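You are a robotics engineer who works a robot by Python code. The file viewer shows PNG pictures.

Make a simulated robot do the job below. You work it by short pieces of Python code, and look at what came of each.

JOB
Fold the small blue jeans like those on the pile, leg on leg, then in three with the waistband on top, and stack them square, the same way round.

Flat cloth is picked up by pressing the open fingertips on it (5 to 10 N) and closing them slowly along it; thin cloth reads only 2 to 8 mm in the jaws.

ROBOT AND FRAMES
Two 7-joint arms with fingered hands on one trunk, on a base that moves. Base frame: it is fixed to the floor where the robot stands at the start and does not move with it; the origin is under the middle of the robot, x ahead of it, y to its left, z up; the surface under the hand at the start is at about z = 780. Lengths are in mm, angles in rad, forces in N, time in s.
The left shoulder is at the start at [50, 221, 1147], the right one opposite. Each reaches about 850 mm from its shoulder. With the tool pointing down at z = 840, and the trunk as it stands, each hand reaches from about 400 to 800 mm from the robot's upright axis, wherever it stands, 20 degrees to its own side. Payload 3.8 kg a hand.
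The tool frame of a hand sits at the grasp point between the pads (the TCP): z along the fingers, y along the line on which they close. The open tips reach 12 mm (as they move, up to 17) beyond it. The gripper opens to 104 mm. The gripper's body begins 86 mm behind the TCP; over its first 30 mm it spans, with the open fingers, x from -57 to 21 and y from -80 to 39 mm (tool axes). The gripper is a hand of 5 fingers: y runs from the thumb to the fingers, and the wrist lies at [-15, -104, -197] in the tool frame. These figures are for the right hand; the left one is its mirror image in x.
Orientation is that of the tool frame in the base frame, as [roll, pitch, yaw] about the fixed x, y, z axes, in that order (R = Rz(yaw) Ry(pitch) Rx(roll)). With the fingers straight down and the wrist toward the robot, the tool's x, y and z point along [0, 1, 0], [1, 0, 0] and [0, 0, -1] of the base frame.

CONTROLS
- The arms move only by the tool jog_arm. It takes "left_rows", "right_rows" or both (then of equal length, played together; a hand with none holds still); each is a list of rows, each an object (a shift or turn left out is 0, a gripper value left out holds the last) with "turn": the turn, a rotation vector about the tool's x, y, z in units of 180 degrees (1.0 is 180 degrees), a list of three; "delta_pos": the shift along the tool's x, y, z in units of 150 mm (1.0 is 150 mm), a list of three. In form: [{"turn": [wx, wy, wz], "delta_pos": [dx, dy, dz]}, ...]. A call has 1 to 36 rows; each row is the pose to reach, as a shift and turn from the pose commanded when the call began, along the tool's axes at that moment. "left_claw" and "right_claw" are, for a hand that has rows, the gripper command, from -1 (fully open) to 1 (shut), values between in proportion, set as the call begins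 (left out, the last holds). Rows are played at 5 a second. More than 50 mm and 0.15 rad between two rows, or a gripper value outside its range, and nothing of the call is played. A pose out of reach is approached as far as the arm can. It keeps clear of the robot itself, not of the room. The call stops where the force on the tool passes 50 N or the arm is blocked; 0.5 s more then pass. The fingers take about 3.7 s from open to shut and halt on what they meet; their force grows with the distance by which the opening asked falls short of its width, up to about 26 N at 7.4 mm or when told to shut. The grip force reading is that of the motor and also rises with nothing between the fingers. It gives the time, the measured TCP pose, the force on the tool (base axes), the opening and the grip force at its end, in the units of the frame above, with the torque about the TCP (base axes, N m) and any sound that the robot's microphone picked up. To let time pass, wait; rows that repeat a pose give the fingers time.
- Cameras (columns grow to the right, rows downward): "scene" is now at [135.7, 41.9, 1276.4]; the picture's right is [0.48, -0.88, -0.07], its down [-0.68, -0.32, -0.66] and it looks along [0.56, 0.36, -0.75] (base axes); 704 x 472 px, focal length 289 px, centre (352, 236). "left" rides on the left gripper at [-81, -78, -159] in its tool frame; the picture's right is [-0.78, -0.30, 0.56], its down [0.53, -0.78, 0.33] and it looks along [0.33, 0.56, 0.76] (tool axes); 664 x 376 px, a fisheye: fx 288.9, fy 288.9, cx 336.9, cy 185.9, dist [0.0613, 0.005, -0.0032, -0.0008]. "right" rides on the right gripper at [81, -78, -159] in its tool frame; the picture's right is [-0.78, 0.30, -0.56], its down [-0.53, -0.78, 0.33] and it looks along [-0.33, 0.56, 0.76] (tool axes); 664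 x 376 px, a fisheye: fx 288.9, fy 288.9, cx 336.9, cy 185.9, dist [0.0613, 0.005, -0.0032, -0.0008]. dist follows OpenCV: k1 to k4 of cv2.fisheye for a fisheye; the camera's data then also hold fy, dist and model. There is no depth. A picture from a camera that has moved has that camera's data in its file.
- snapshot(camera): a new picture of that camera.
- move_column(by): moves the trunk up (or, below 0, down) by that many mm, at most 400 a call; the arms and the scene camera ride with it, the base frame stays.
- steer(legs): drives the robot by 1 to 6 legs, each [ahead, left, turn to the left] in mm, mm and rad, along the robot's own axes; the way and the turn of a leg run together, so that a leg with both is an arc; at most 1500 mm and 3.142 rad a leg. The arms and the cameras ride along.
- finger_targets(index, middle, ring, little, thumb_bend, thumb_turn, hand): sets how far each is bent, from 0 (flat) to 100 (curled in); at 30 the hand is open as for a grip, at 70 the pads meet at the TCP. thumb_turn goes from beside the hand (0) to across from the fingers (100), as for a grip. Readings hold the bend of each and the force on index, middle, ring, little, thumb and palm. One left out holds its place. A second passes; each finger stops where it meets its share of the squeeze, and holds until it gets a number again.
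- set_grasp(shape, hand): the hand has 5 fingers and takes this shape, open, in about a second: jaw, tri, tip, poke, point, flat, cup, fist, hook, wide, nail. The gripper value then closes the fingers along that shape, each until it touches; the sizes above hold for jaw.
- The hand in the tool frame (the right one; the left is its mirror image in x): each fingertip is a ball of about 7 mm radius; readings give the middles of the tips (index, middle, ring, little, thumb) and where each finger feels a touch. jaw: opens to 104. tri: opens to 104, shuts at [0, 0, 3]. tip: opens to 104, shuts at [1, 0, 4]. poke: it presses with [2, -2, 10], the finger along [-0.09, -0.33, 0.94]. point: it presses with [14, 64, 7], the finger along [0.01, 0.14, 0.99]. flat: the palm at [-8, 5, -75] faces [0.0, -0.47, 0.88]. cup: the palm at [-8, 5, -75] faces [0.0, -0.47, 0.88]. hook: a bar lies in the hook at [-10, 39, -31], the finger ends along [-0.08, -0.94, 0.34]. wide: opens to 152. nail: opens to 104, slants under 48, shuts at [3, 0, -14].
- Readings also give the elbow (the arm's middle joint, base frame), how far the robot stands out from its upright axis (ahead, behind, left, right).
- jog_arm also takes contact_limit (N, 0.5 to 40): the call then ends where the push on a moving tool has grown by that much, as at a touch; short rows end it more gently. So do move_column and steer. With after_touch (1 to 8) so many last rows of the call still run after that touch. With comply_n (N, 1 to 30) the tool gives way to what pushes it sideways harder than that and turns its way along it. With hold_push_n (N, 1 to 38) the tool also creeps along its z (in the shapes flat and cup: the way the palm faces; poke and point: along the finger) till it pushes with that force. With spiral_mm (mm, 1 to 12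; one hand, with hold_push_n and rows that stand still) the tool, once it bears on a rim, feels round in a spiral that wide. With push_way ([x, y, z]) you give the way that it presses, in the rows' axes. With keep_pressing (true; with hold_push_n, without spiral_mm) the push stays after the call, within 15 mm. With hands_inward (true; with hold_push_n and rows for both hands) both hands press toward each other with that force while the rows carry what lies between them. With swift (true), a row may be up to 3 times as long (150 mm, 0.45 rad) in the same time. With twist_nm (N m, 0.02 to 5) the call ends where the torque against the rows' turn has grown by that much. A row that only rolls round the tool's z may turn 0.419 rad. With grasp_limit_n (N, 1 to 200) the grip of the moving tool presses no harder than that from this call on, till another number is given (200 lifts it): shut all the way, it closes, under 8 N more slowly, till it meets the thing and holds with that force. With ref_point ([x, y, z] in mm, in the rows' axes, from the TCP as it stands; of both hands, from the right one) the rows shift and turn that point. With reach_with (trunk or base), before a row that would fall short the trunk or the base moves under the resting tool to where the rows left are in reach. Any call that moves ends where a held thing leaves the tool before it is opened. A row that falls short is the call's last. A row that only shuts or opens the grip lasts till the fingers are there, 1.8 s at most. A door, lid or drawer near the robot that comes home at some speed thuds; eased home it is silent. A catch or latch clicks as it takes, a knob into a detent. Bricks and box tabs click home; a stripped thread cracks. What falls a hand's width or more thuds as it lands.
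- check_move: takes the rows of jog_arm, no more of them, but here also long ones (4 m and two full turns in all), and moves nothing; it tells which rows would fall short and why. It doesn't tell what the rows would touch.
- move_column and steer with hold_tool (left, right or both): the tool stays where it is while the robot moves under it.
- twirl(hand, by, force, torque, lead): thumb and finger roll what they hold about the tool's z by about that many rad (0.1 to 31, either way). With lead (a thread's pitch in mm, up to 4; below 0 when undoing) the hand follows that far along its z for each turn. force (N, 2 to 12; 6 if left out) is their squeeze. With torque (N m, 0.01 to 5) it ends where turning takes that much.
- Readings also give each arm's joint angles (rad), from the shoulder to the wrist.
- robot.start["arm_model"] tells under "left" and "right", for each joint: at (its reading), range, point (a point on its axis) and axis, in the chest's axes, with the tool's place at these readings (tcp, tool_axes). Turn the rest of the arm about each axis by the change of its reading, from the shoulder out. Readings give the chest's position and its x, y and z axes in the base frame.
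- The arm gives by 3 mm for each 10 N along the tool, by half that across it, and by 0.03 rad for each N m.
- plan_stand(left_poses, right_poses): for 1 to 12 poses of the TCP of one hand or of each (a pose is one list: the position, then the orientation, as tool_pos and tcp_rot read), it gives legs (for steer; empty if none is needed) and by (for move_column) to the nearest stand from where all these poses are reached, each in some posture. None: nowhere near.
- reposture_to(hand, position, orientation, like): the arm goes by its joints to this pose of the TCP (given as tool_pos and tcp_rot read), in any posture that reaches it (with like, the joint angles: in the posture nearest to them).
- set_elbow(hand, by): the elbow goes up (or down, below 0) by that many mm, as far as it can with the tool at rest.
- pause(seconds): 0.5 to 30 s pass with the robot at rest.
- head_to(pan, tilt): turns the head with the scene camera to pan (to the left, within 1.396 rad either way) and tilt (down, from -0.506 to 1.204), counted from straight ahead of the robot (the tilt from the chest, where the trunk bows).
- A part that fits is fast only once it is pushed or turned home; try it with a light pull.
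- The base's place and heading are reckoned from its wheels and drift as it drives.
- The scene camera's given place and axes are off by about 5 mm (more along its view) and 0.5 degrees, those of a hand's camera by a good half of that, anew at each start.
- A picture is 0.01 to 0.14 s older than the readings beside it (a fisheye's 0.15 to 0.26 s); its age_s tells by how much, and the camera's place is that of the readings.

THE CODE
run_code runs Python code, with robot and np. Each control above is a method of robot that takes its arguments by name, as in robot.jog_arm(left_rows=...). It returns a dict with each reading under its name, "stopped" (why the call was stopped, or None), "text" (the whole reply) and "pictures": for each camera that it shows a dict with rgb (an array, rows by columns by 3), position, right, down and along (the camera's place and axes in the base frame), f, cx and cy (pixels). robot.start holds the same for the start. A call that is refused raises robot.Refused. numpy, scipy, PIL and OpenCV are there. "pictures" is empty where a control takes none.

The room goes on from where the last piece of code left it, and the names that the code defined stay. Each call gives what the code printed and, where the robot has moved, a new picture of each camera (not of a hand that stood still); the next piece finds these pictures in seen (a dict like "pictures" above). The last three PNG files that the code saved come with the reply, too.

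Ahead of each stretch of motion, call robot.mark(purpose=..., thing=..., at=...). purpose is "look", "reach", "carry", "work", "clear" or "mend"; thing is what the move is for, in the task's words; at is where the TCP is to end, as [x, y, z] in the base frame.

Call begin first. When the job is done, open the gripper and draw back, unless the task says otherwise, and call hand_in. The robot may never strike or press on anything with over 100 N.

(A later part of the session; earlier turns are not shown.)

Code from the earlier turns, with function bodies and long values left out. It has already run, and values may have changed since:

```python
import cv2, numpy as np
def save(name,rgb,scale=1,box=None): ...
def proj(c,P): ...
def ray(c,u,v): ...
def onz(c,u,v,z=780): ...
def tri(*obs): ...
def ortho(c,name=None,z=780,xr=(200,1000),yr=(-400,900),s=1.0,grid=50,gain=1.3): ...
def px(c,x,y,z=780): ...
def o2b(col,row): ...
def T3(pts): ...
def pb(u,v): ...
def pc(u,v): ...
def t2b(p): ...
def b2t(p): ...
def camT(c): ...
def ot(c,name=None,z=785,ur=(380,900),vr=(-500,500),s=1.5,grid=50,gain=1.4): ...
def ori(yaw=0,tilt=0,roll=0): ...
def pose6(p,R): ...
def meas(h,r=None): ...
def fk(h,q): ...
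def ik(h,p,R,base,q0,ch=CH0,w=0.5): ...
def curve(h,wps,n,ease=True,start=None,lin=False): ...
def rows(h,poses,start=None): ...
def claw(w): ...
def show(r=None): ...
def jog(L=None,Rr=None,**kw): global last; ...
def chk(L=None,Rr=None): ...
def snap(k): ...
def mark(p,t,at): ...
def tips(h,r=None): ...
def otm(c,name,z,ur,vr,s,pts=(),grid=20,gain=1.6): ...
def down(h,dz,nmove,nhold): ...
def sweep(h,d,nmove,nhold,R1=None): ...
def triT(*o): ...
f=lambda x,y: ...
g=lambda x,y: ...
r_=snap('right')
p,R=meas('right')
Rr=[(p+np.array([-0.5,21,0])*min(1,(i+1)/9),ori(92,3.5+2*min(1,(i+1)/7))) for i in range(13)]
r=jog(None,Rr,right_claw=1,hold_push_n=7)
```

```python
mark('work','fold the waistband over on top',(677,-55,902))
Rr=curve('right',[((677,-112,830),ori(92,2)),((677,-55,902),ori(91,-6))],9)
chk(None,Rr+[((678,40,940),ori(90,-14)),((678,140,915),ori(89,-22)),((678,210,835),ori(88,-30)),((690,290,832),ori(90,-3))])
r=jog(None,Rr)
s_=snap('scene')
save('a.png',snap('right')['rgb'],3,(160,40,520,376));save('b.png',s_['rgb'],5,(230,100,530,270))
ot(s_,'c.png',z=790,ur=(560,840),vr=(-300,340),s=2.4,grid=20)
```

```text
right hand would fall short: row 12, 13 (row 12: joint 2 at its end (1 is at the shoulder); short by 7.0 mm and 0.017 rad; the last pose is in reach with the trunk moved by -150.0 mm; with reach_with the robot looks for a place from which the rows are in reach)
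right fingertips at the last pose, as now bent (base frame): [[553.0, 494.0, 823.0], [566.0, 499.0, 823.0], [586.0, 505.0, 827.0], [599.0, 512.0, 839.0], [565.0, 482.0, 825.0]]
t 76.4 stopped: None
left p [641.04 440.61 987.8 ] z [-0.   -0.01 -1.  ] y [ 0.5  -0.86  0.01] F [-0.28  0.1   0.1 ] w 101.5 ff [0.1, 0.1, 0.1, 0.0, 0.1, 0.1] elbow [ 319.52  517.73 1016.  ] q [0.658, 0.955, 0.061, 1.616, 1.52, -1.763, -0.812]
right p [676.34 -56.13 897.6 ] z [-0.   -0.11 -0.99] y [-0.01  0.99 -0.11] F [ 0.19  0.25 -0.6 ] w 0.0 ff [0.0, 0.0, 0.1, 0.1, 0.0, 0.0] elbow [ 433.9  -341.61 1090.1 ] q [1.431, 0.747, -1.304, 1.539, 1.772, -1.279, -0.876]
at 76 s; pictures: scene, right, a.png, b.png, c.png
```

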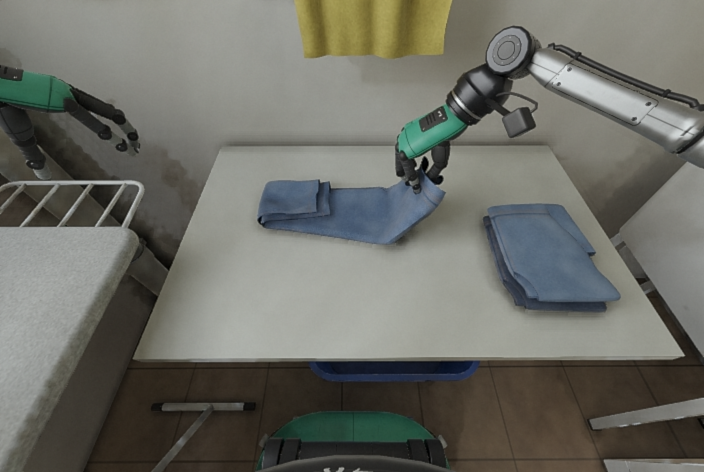

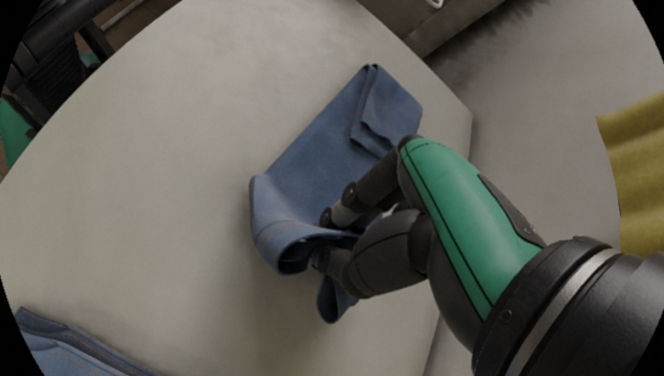

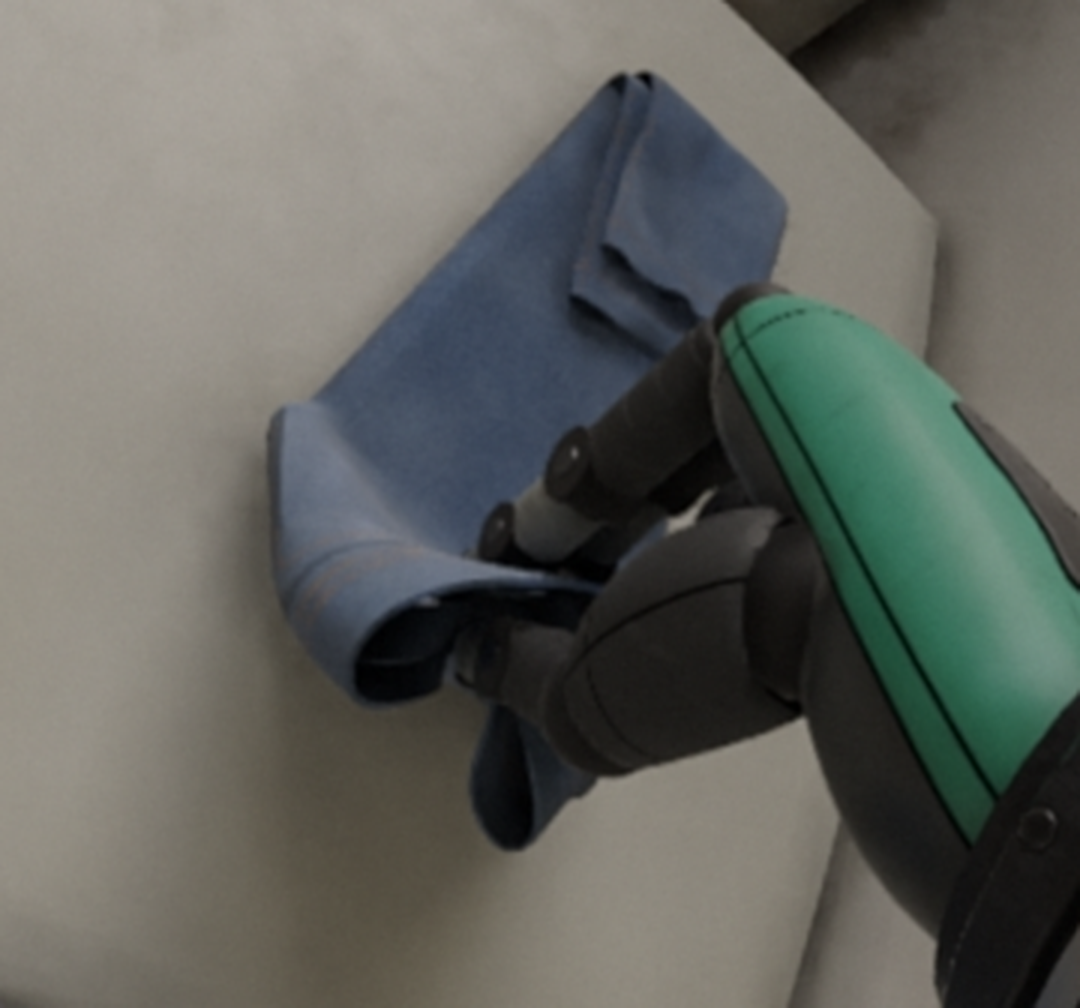

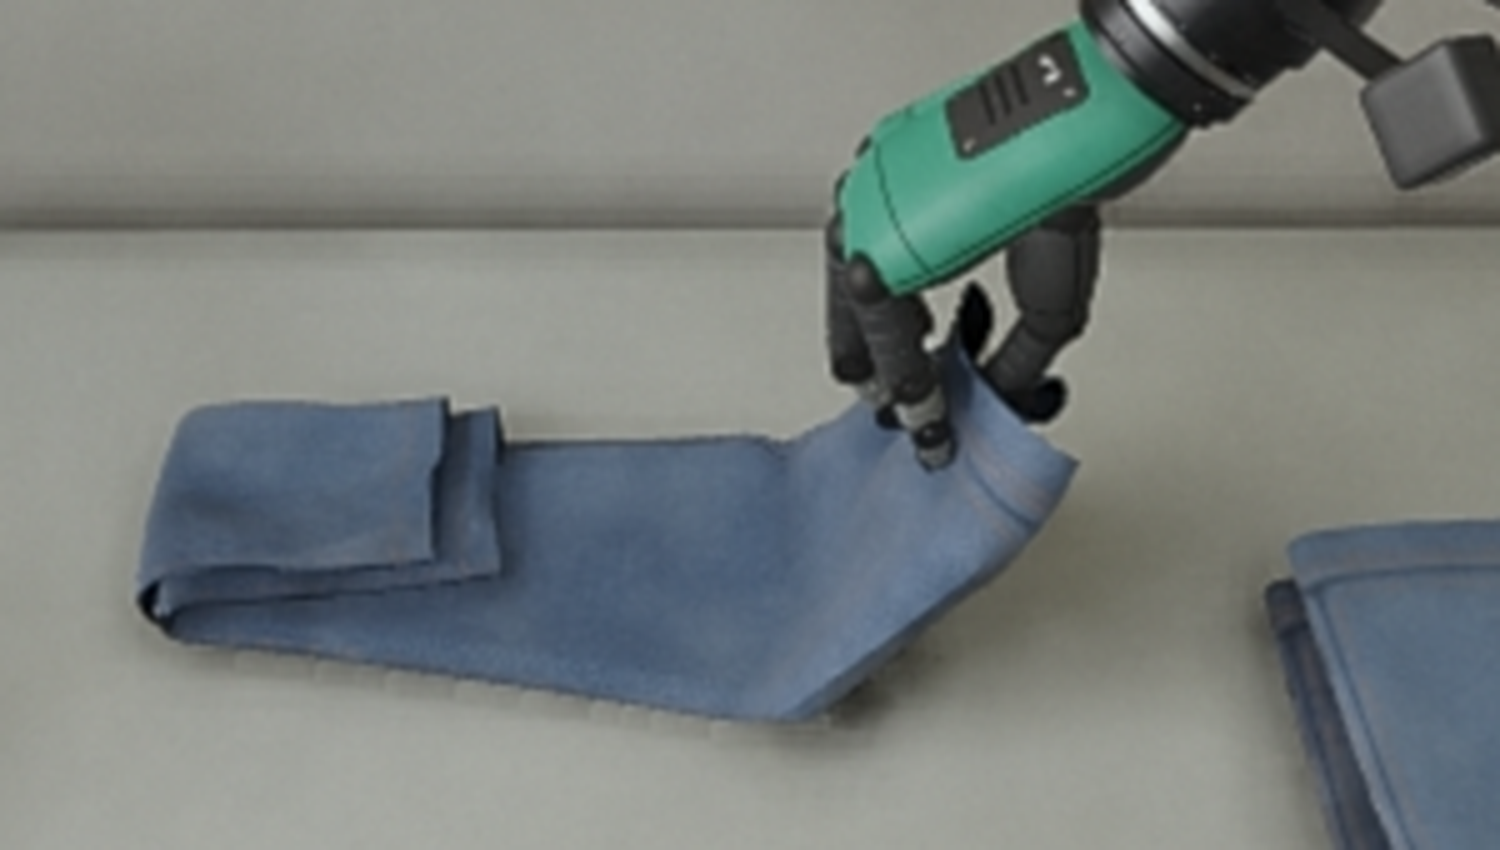

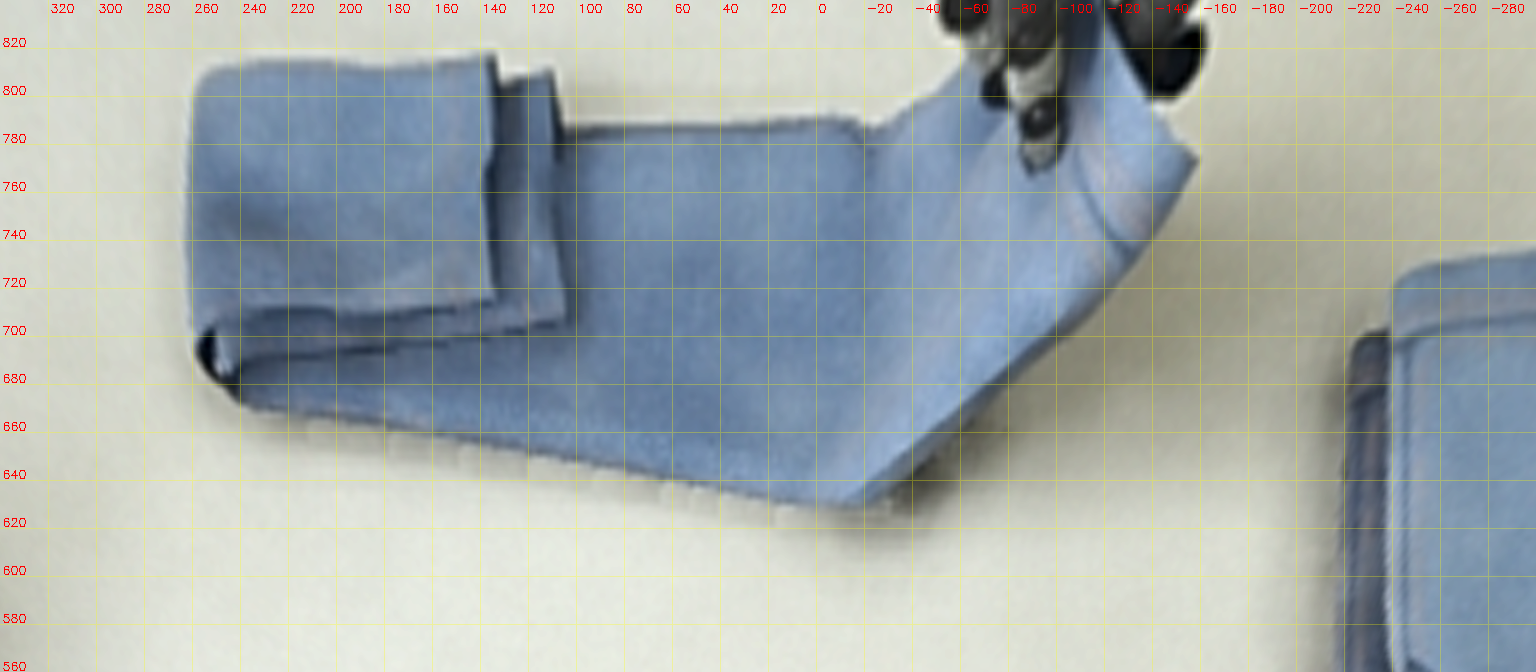

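```python
pre=[((678,40,940),ori(90,-12)),((678,140,915),ori(89,-18))]
for rest in [[((678,210,835),ori(88,-22)),((678,235,835),ori(88,-10)),((678,285,833),ori(88,3))],
             [((678,210,835),ori(88,-25)),((678,235,835),ori(88,-10)),((678,275,833),ori(88,0))],
             [((678,210,835),ori(88,-15)),((705,230,840),ori(90,-10)),((705,230,795),ori(90,-10))]]:
    chk(None,pre+rest)
```

```text
every row is in reach
right fingertips at the last pose, as now bent (base frame): [[542.0, 488.0, 830.0], [558.0, 493.0, 829.0], [575.0, 497.0, 834.0], [589.0, 502.0, 846.0], [554.0, 476.0, 830.0]]
every row is in reach
right fingertips at the last pose, as now bent (base frame): [[545.0, 478.0, 829.0], [561.0, 483.0, 829.0], [579.0, 487.0, 834.0], [592.0, 494.0, 846.0], [557.0, 466.0, 830.0]]
every row is in reach
right fingertips at the last pose, as now bent (base frame): [[586.0, 443.0, 791.0], [602.0, 449.0, 790.0], [619.0, 455.0, 795.0], [632.0, 463.0, 807.0], [598.0, 432.0, 795.0]]
at 76 s; pictures: scene
```

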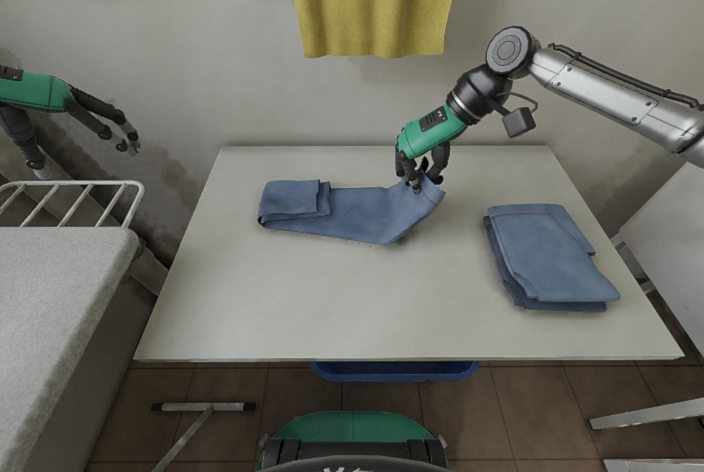

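```python
mark('work','fold the waistband over on top',(679,208,835))
Rr=curve('right',[((678,40,942),ori(90,-14)),((679,135,918),ori(89,-21)),((679,190,868),ori(88,-24)),((679,208,835),ori(88,-24))],20)
chk(None,Rr)
r=jog(None,Rr)
s_=snap('scene');l_=snap('left')
save('a.png',snap('right')['rgb'],3,(160,76,560,376));save('b.png',s_['rgb'],7,(220,130,420,270))
save('c.png',l_['rgb'],6,(300,10,500,190))
```

```text
every row is in reach
right fingertips at the last pose, as now bent (base frame): [[568.0, 413.0, 831.0], [585.0, 418.0, 830.0], [602.0, 424.0, 835.0], [614.0, 435.0, 846.0], [580.0, 403.0, 838.0]]
t 80.8 stopped: None
left p [640.95 440.65 987.7 ] z [-0.   -0.01 -1.  ] y [ 0.5  -0.86  0.01] F [-0.32  0.   -0.1 ] w 101.5 ff [0.0, 0.0, 0.1, 0.0, 0.0, 0.1] elbow [ 319.52  517.73 1016.  ] q [0.658, 0.955, 0.061, 1.616, 1.52, -1.763, -0.812]
right p [678.1  208.39 835.  ] z [-0.01 -0.41 -0.91] y [ 0.03  0.91 -0.41] F [-0.03 -0.09  0.1 ] w 0.0 ff [0.1, 0.0, 0.1, 0.1, 0.0, 0.0] elbow [ 475.36  -53.35 1094.  ] q [1.511, -0.29, -1.524, 0.646, 1.503, -1.292, -0.628]
at 81 s; pictures: scene, right, a.png, b.png, c.png
```

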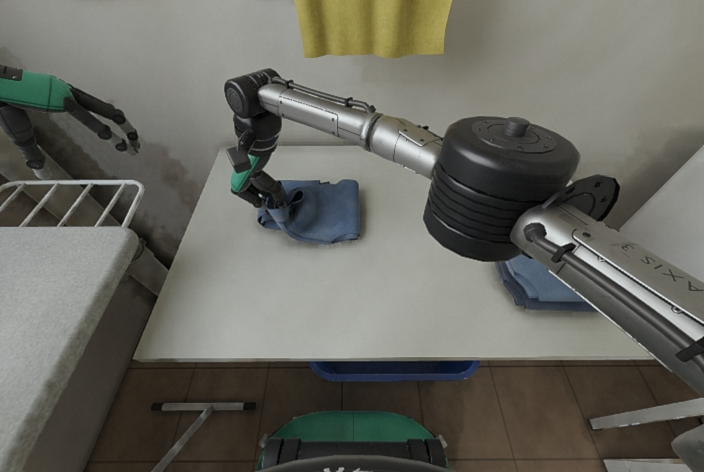

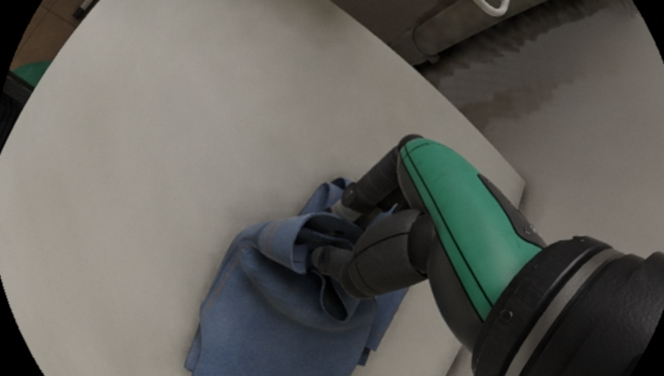

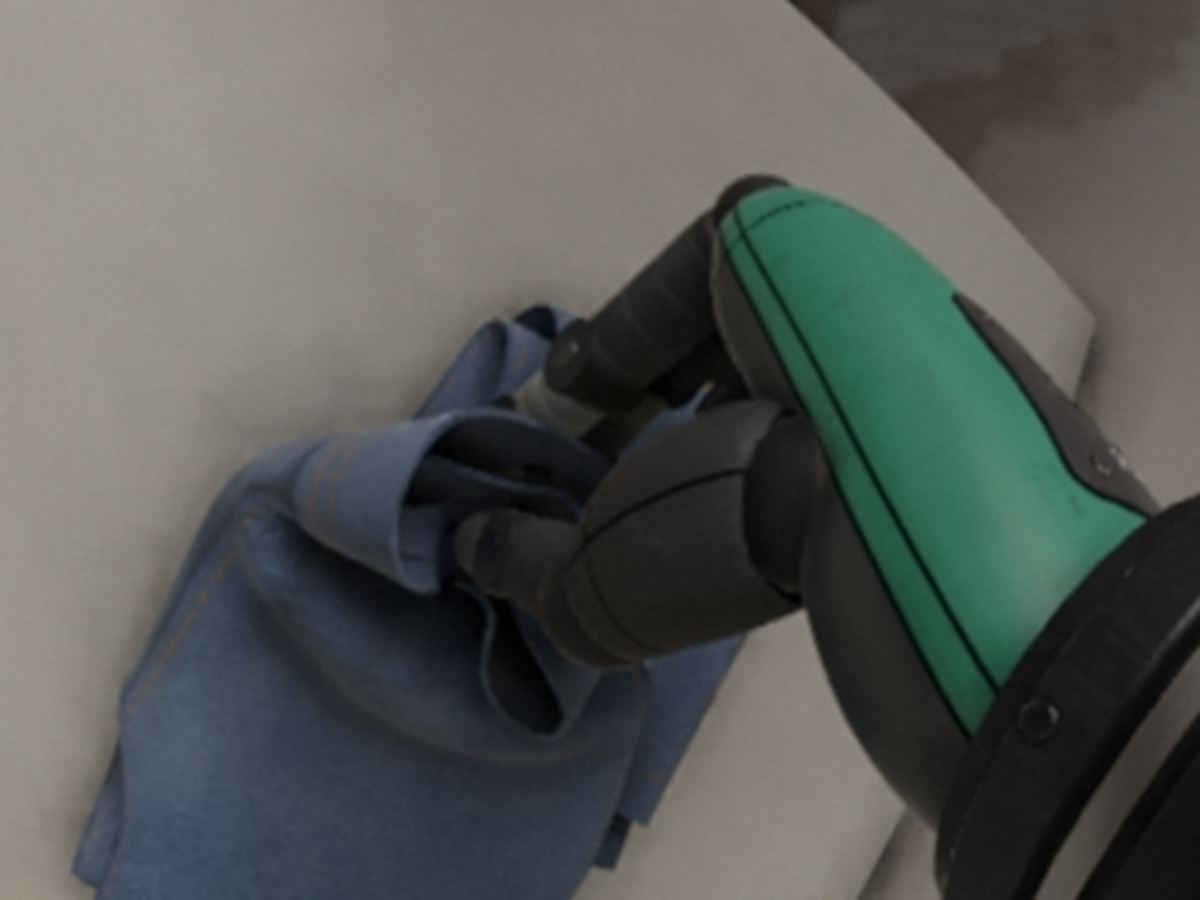

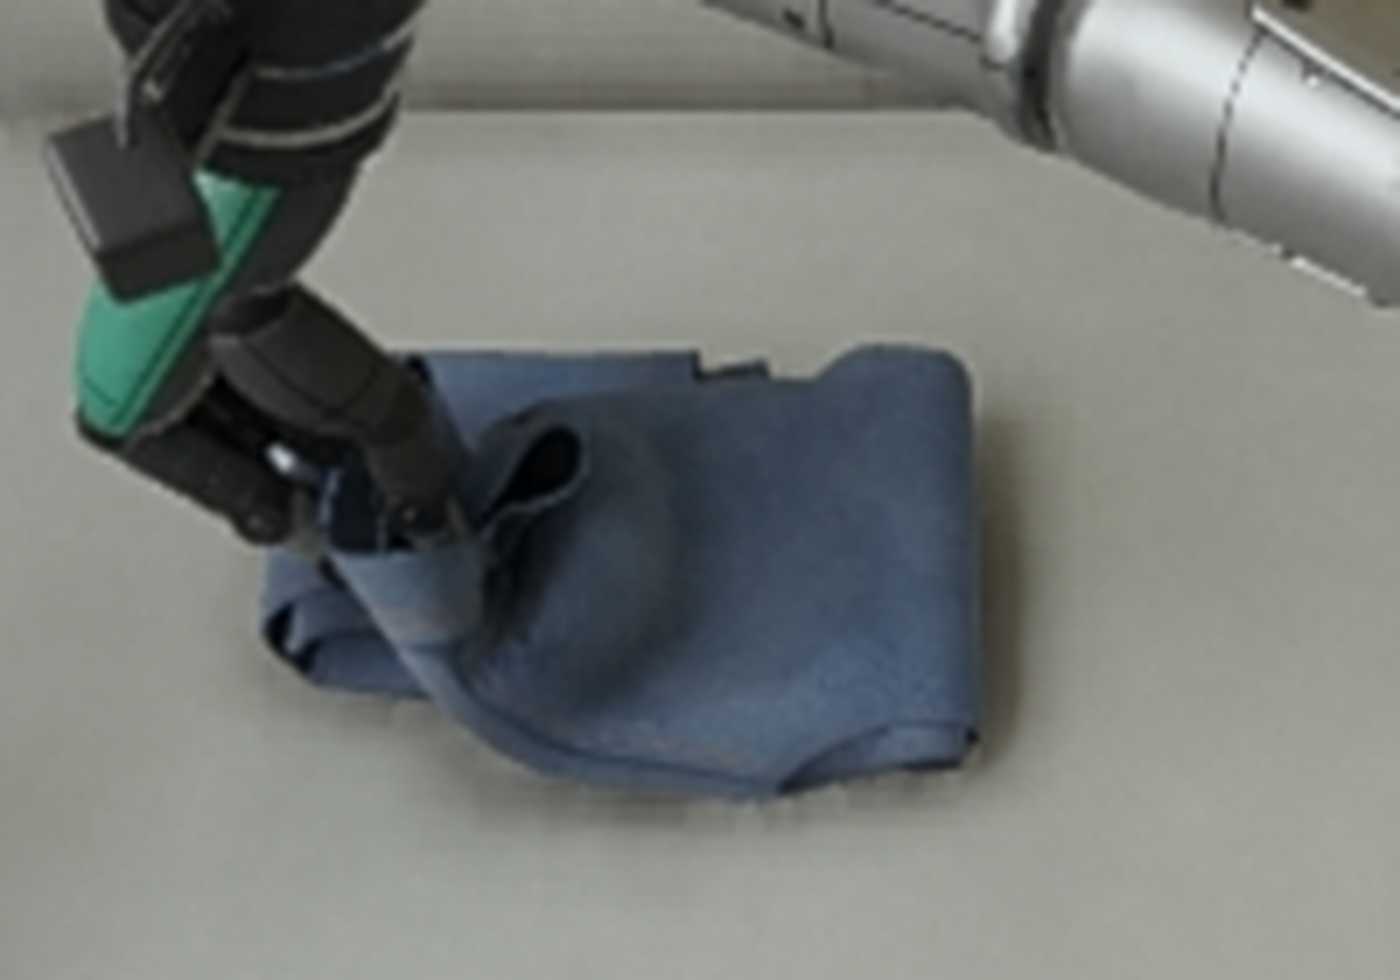

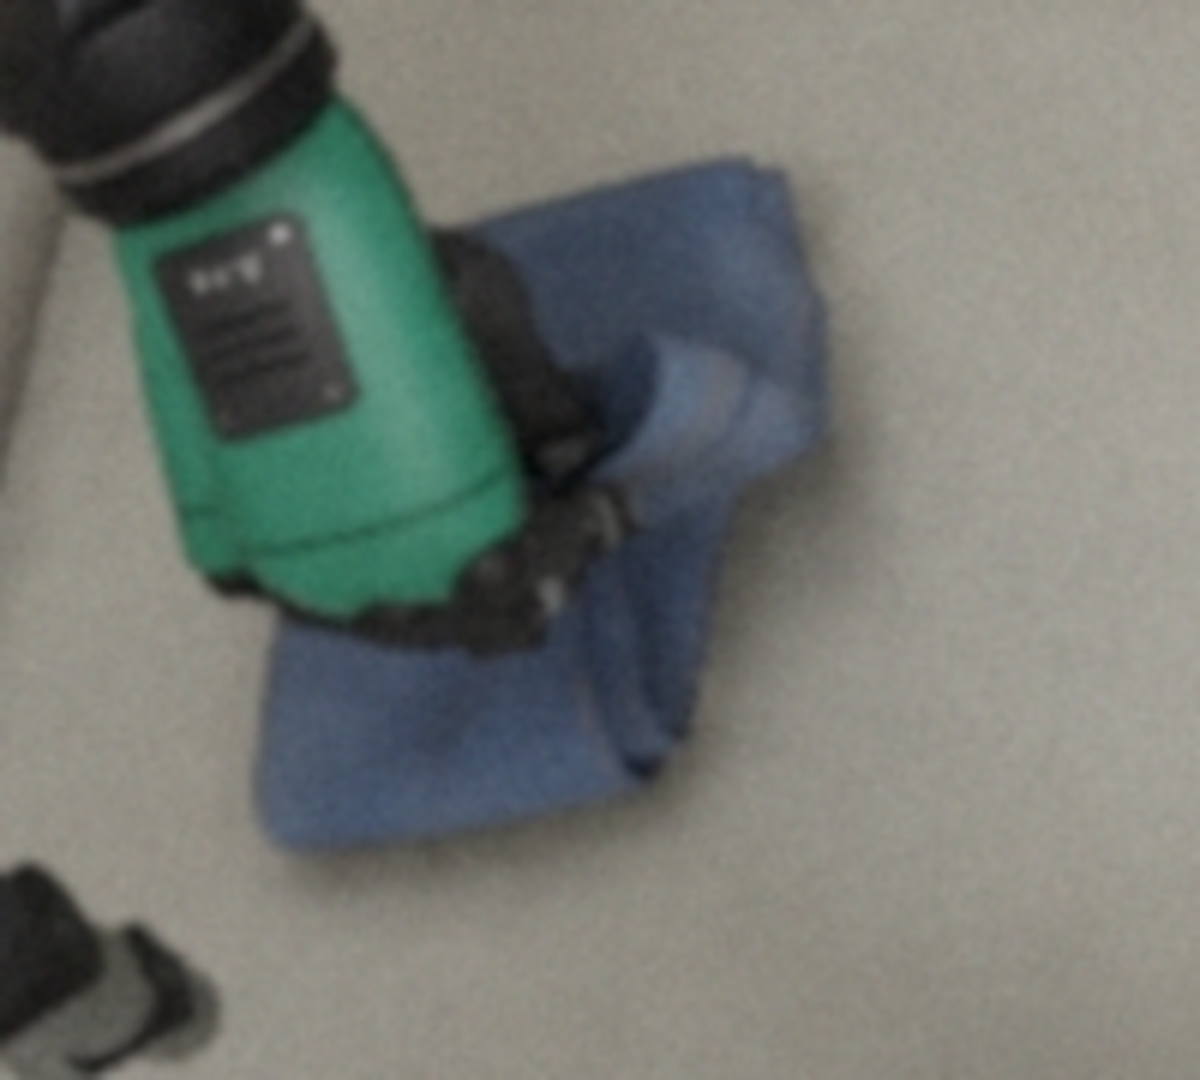

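```python
f=lambda x,y:(s_,220+x/7-.5,130+y/7-.5)
g=lambda x,y:(l_,300+x/6-.5,10+y/6-.5)
print('hip near',triT(f(975,735),g(783,172)))
print('knee near',triT(f(265,630),g(645,778)))
print('crotch',triT(f(780,795),g(818,300)))
ot(s_,'a.png',z=802,ur=(580,840),vr=(0,300),s=4,grid=20)
ot(l_,'b.png',z=802,ur=(580,840),vr=(0,300),s=4,grid=20)
```

```text
hip near (array([644.9 ,  43.87, 790.93]), array([5.3, 5.3]))
knee near (array([681.58, 254.89, 797.47]), array([3.8, 3.8]))
crotch (array([634.  ,  99.11, 784.41]), array([0.5, 0.5]))
at 81 s; pictures: a.png, b.png
```

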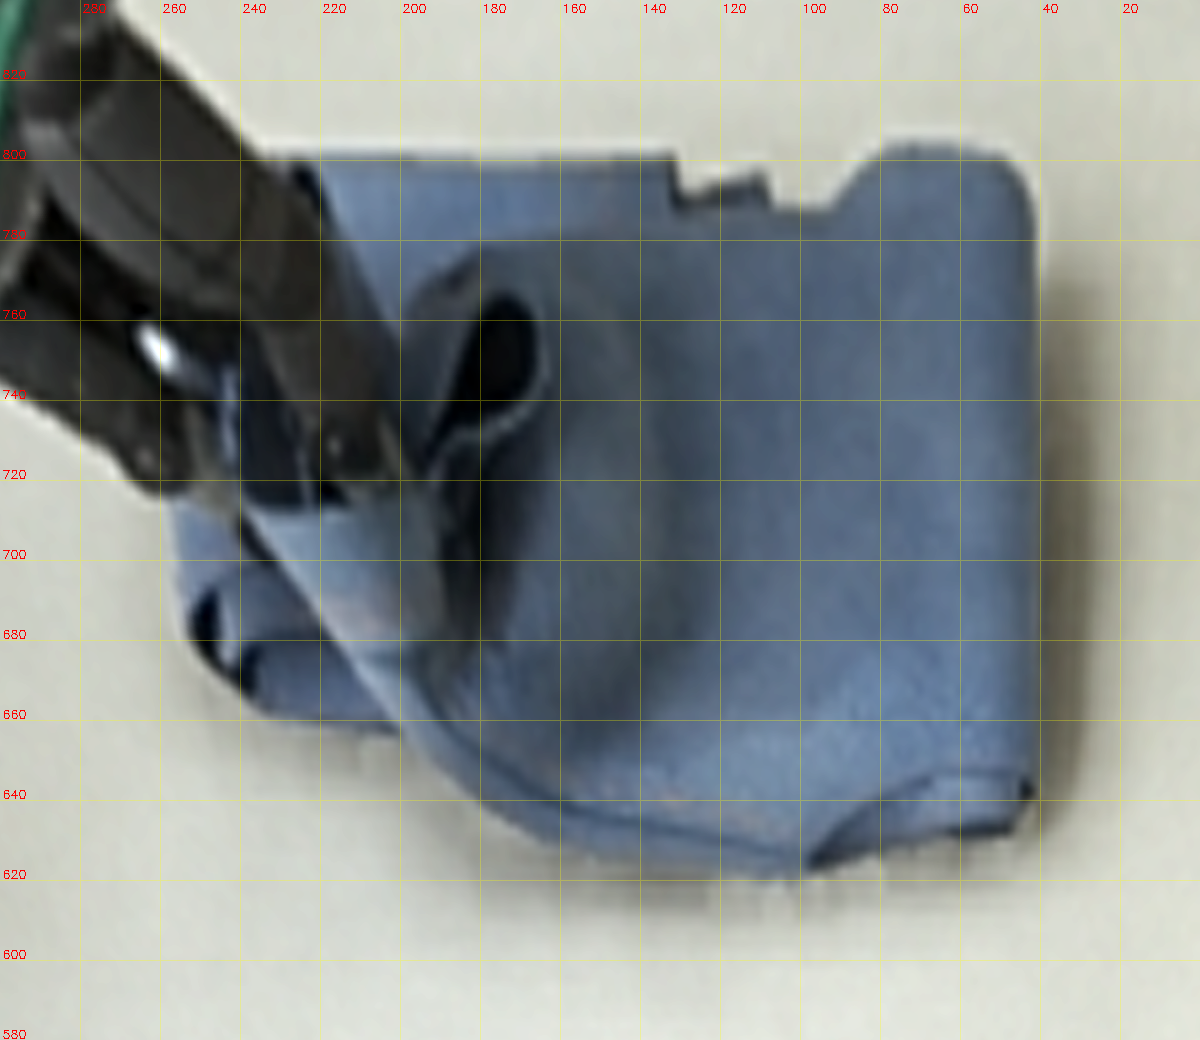

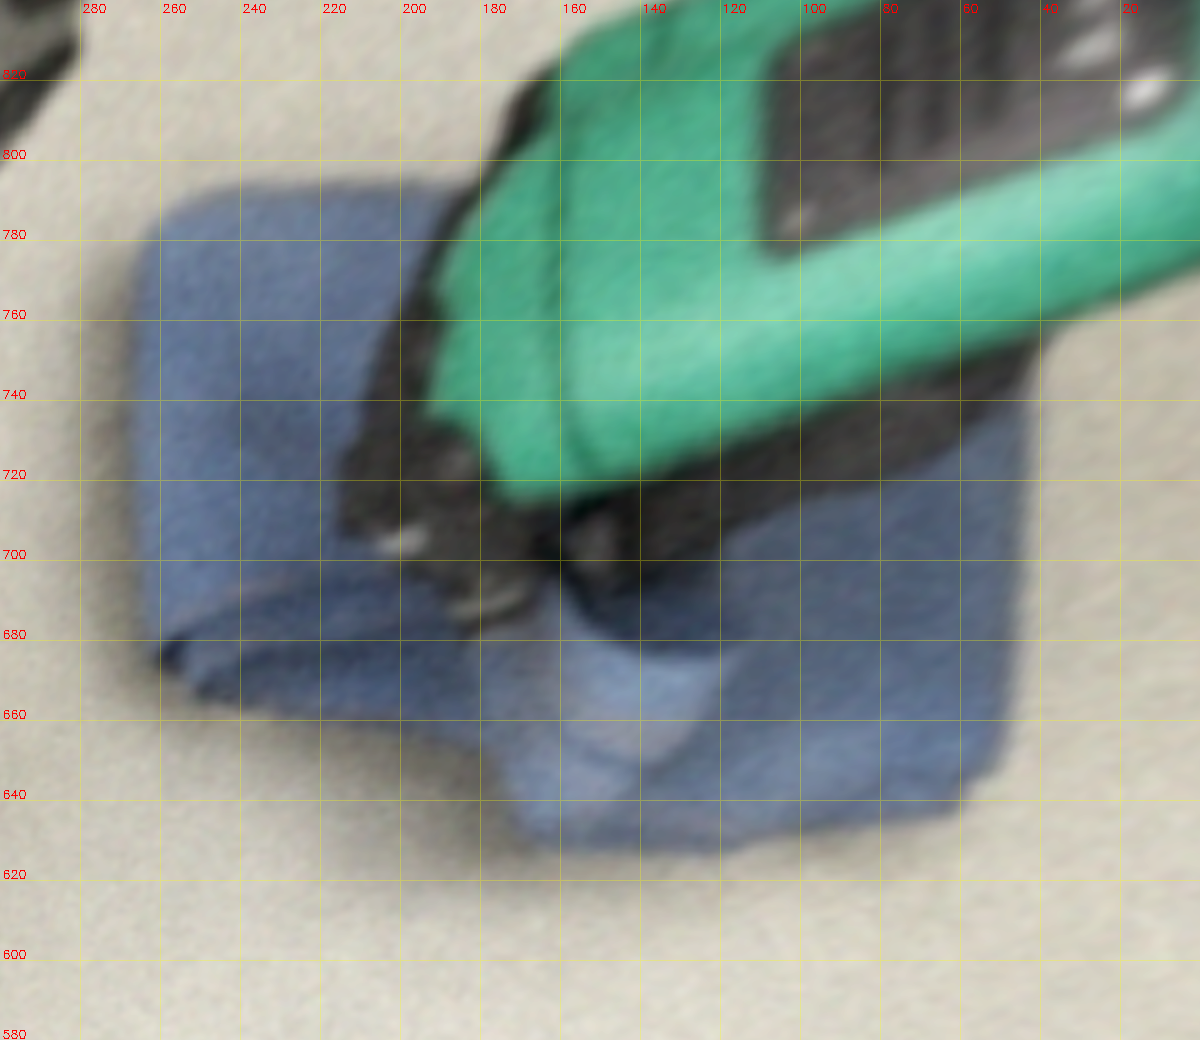

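```python
mark('work','fold the waistband over: stroke it flat',(679,285,832))
Rr=curve('right',[((679,228,833),ori(88,-11)),((679,257,830),ori(88,-2)),((679,286,832),ori(88,3))],14,ease=False)
chk(None,Rr)
r=jog(None,Rr,right_claw=claw(38))
s_=snap('scene');l_=snap('left');r_=snap('right')
save('a.png',r_['rgb'],3,(160,76,560,376));save('b.png',s_['rgb'],7,(200,130,400,270))
save('c.png',l_['rgb'],6,(300,10,500,190))
```

```text
every row is in reach
right fingertips at the last pose, as now bent (base frame): [[544.0, 488.0, 829.0], [560.0, 494.0, 828.0], [577.0, 498.0, 832.0], [591.0, 504.0, 844.0], [555.0, 477.0, 829.0]]
t 84.0 stopped: None
left p [640.98 440.74 987.6 ] z [-0.   -0.01 -1.  ] y [ 0.5  -0.86  0.01] F [-0.25 -0.12 -0.1 ] w 101.5 ff [0.1, 0.0, 0.0, 0.0, 0.0, 0.0] elbow [ 319.52  517.73 1016.  ] q [0.656, 0.955, 0.061, 1.616, 1.52, -1.761, -0.813]
right p [678.85 285.48 832.3 ] z [ 0.    0.05 -1.  ] y [0.03 1.   0.05] F [-0.06  0.13  0.3 ] w 39.0 ff [0.1, 0.1, 0.1, 0.1, 0.0, 0.0] elbow [ 476.26  -77.96 1064.9 ] q [1.396, -0.201, -1.435, 0.75, 1.684, -0.925, -0.773]
at 84 s; pictures: scene, right, a.png, b.png, c.png
```

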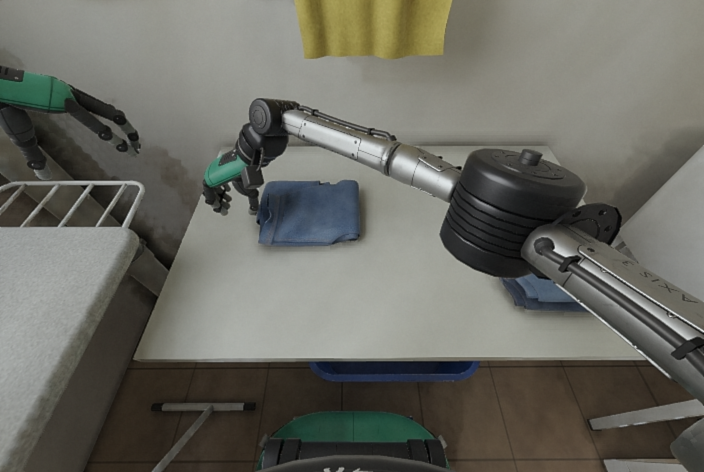

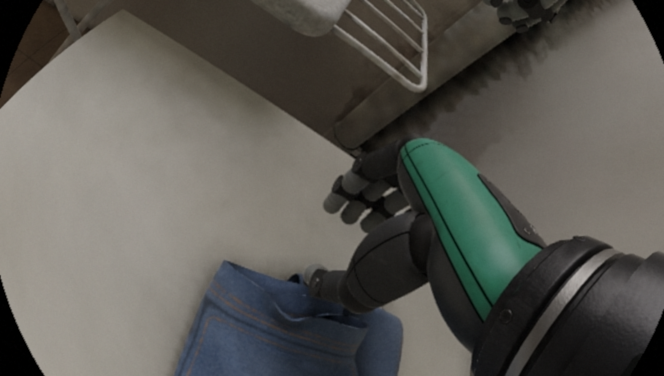

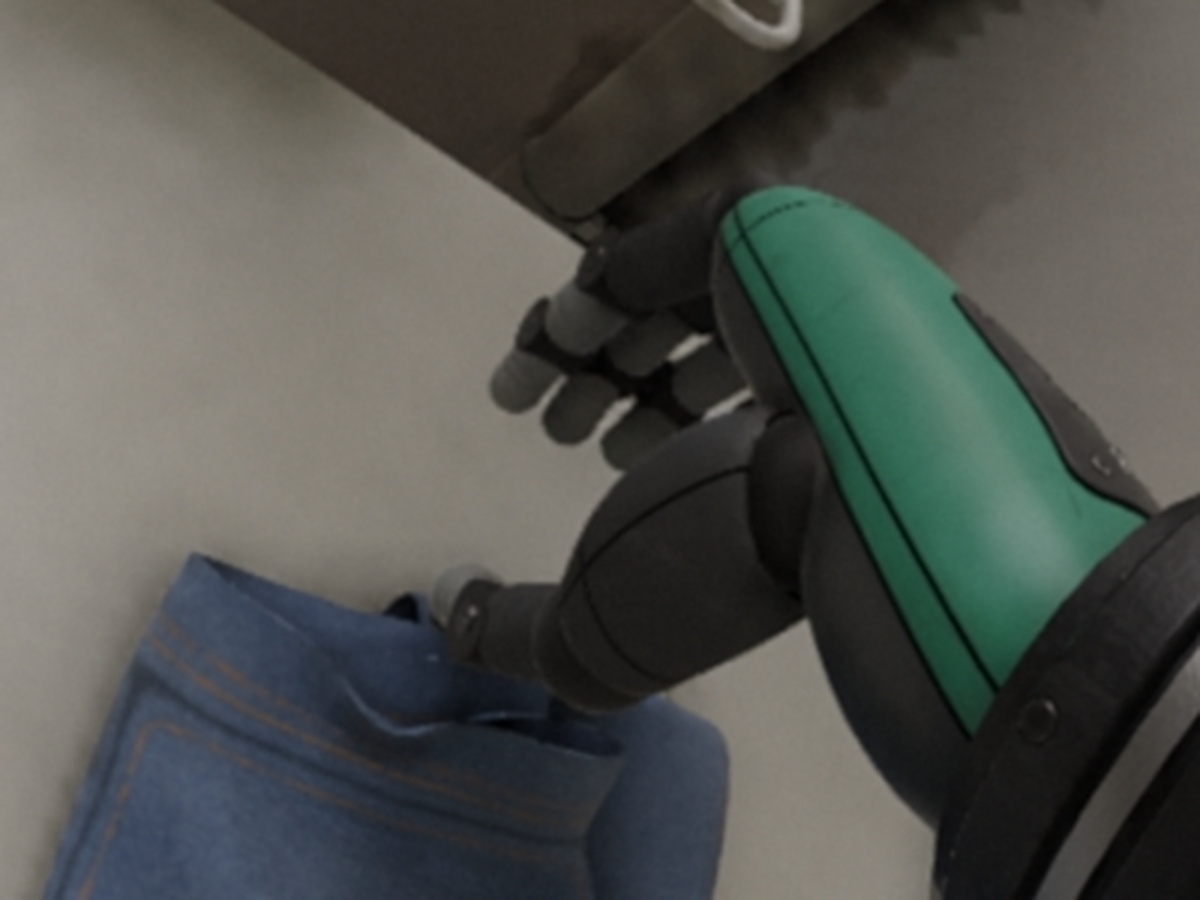

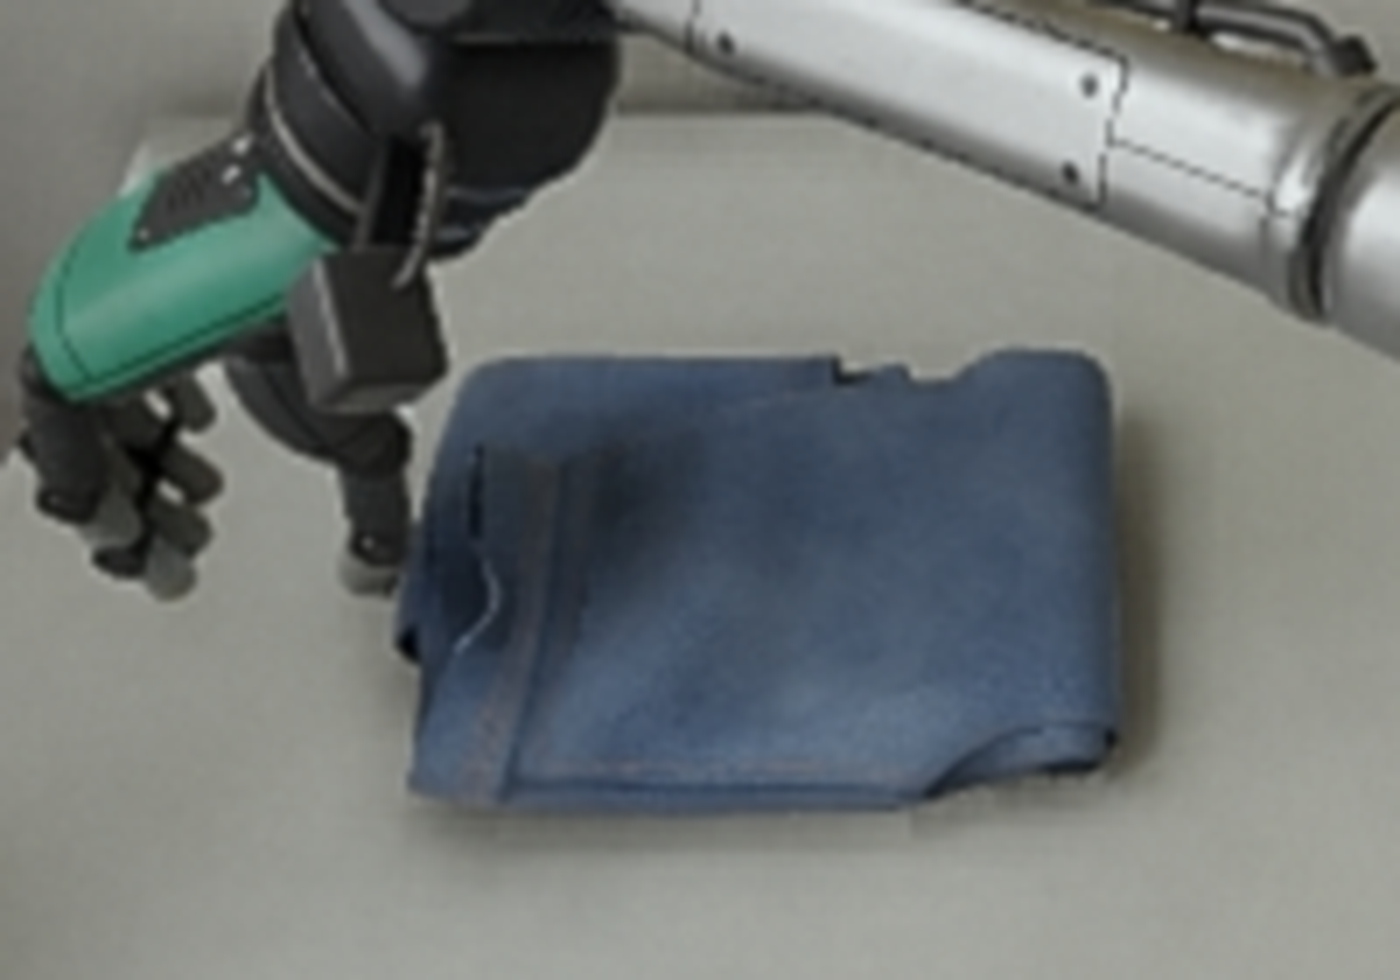

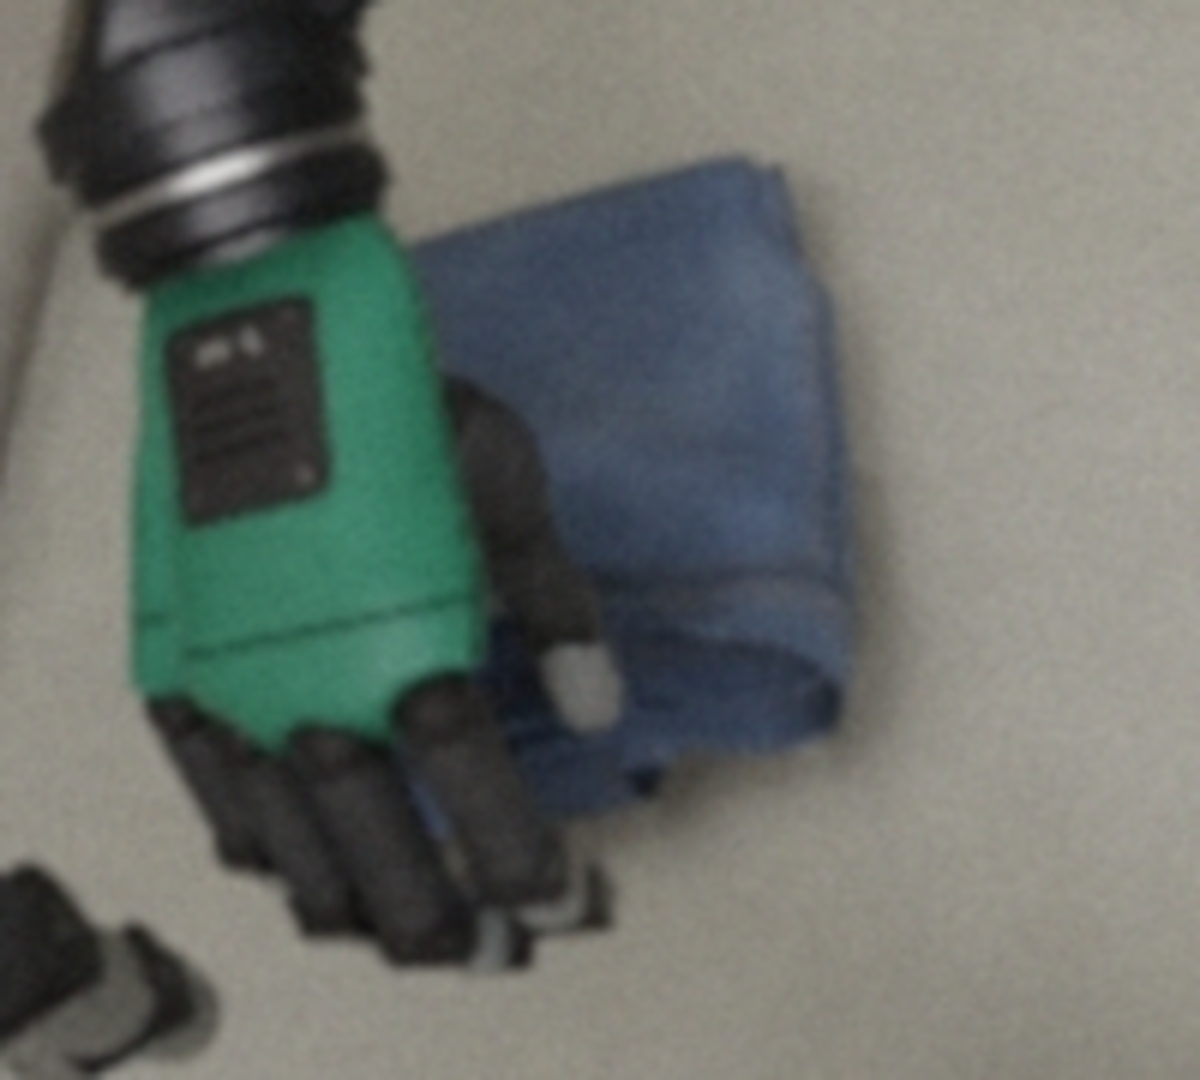

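```python
mark('reach','folded jeans',(704,232,850))
Rr=curve('right',[((686,280,858),ori(89,0)),((704,232,856),ori(90,-8))],8)
chk(None,Rr)
r=jog(None,Rr,right_claw=claw(66))
s_=snap('scene');l_=snap('left');r_=snap('right')
otm(r_,'a.png',800,(580,840),(0,320),4,tips('right'))
otm(s_,'b.png',805,(580,840),(0,320),4,tips('right'))
otm(l_,'c.png',795,(580,840),(0,320),4,tips('right'))
print(tips('right'))
```

```text
every row is in reach
right fingertips at the last pose, as now bent (base frame): [[578.0, 469.0, 848.0], [594.0, 475.0, 848.0], [610.0, 481.0, 852.0], [623.0, 490.0, 864.0], [600.0, 422.0, 857.0]]
t 85.9 stopped: None
left p [640.88 440.46 987.7 ] z [-0.   -0.01 -1.  ] y [ 0.5  -0.86  0.01] F [-0.16 -0.16 -0.1 ] w 101.5 ff [0.1, 0.1, 0.0, 0.0, 0.0, 0.0] elbow [ 319.52  517.73 1016.  ] q [0.656, 0.953, 0.061, 1.616, 1.52, -1.761, -0.813]
right p [704.39 232.48 855.8 ] z [-0.   -0.14 -0.99] y [-0.    0.99 -0.14] F [-0.03  0.22  0.2 ] w 63.8 ff [0.0, 0.1, 0.0, 0.0, 0.0, 0.1] elbow [ 479.93  -67.8  1094.2 ] q [1.501, -0.237, -1.431, 0.611, 1.663, -1.148, -0.826]
[[697.51 270.42 846.56]
 [715.3  273.36 846.03]
 [732.8  273.3  849.97]
 [746.11 273.85 861.91]
 [704.68 192.04 858.33]]
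at 86 s; pictures: scene, right, a.png, b.png, c.png
```

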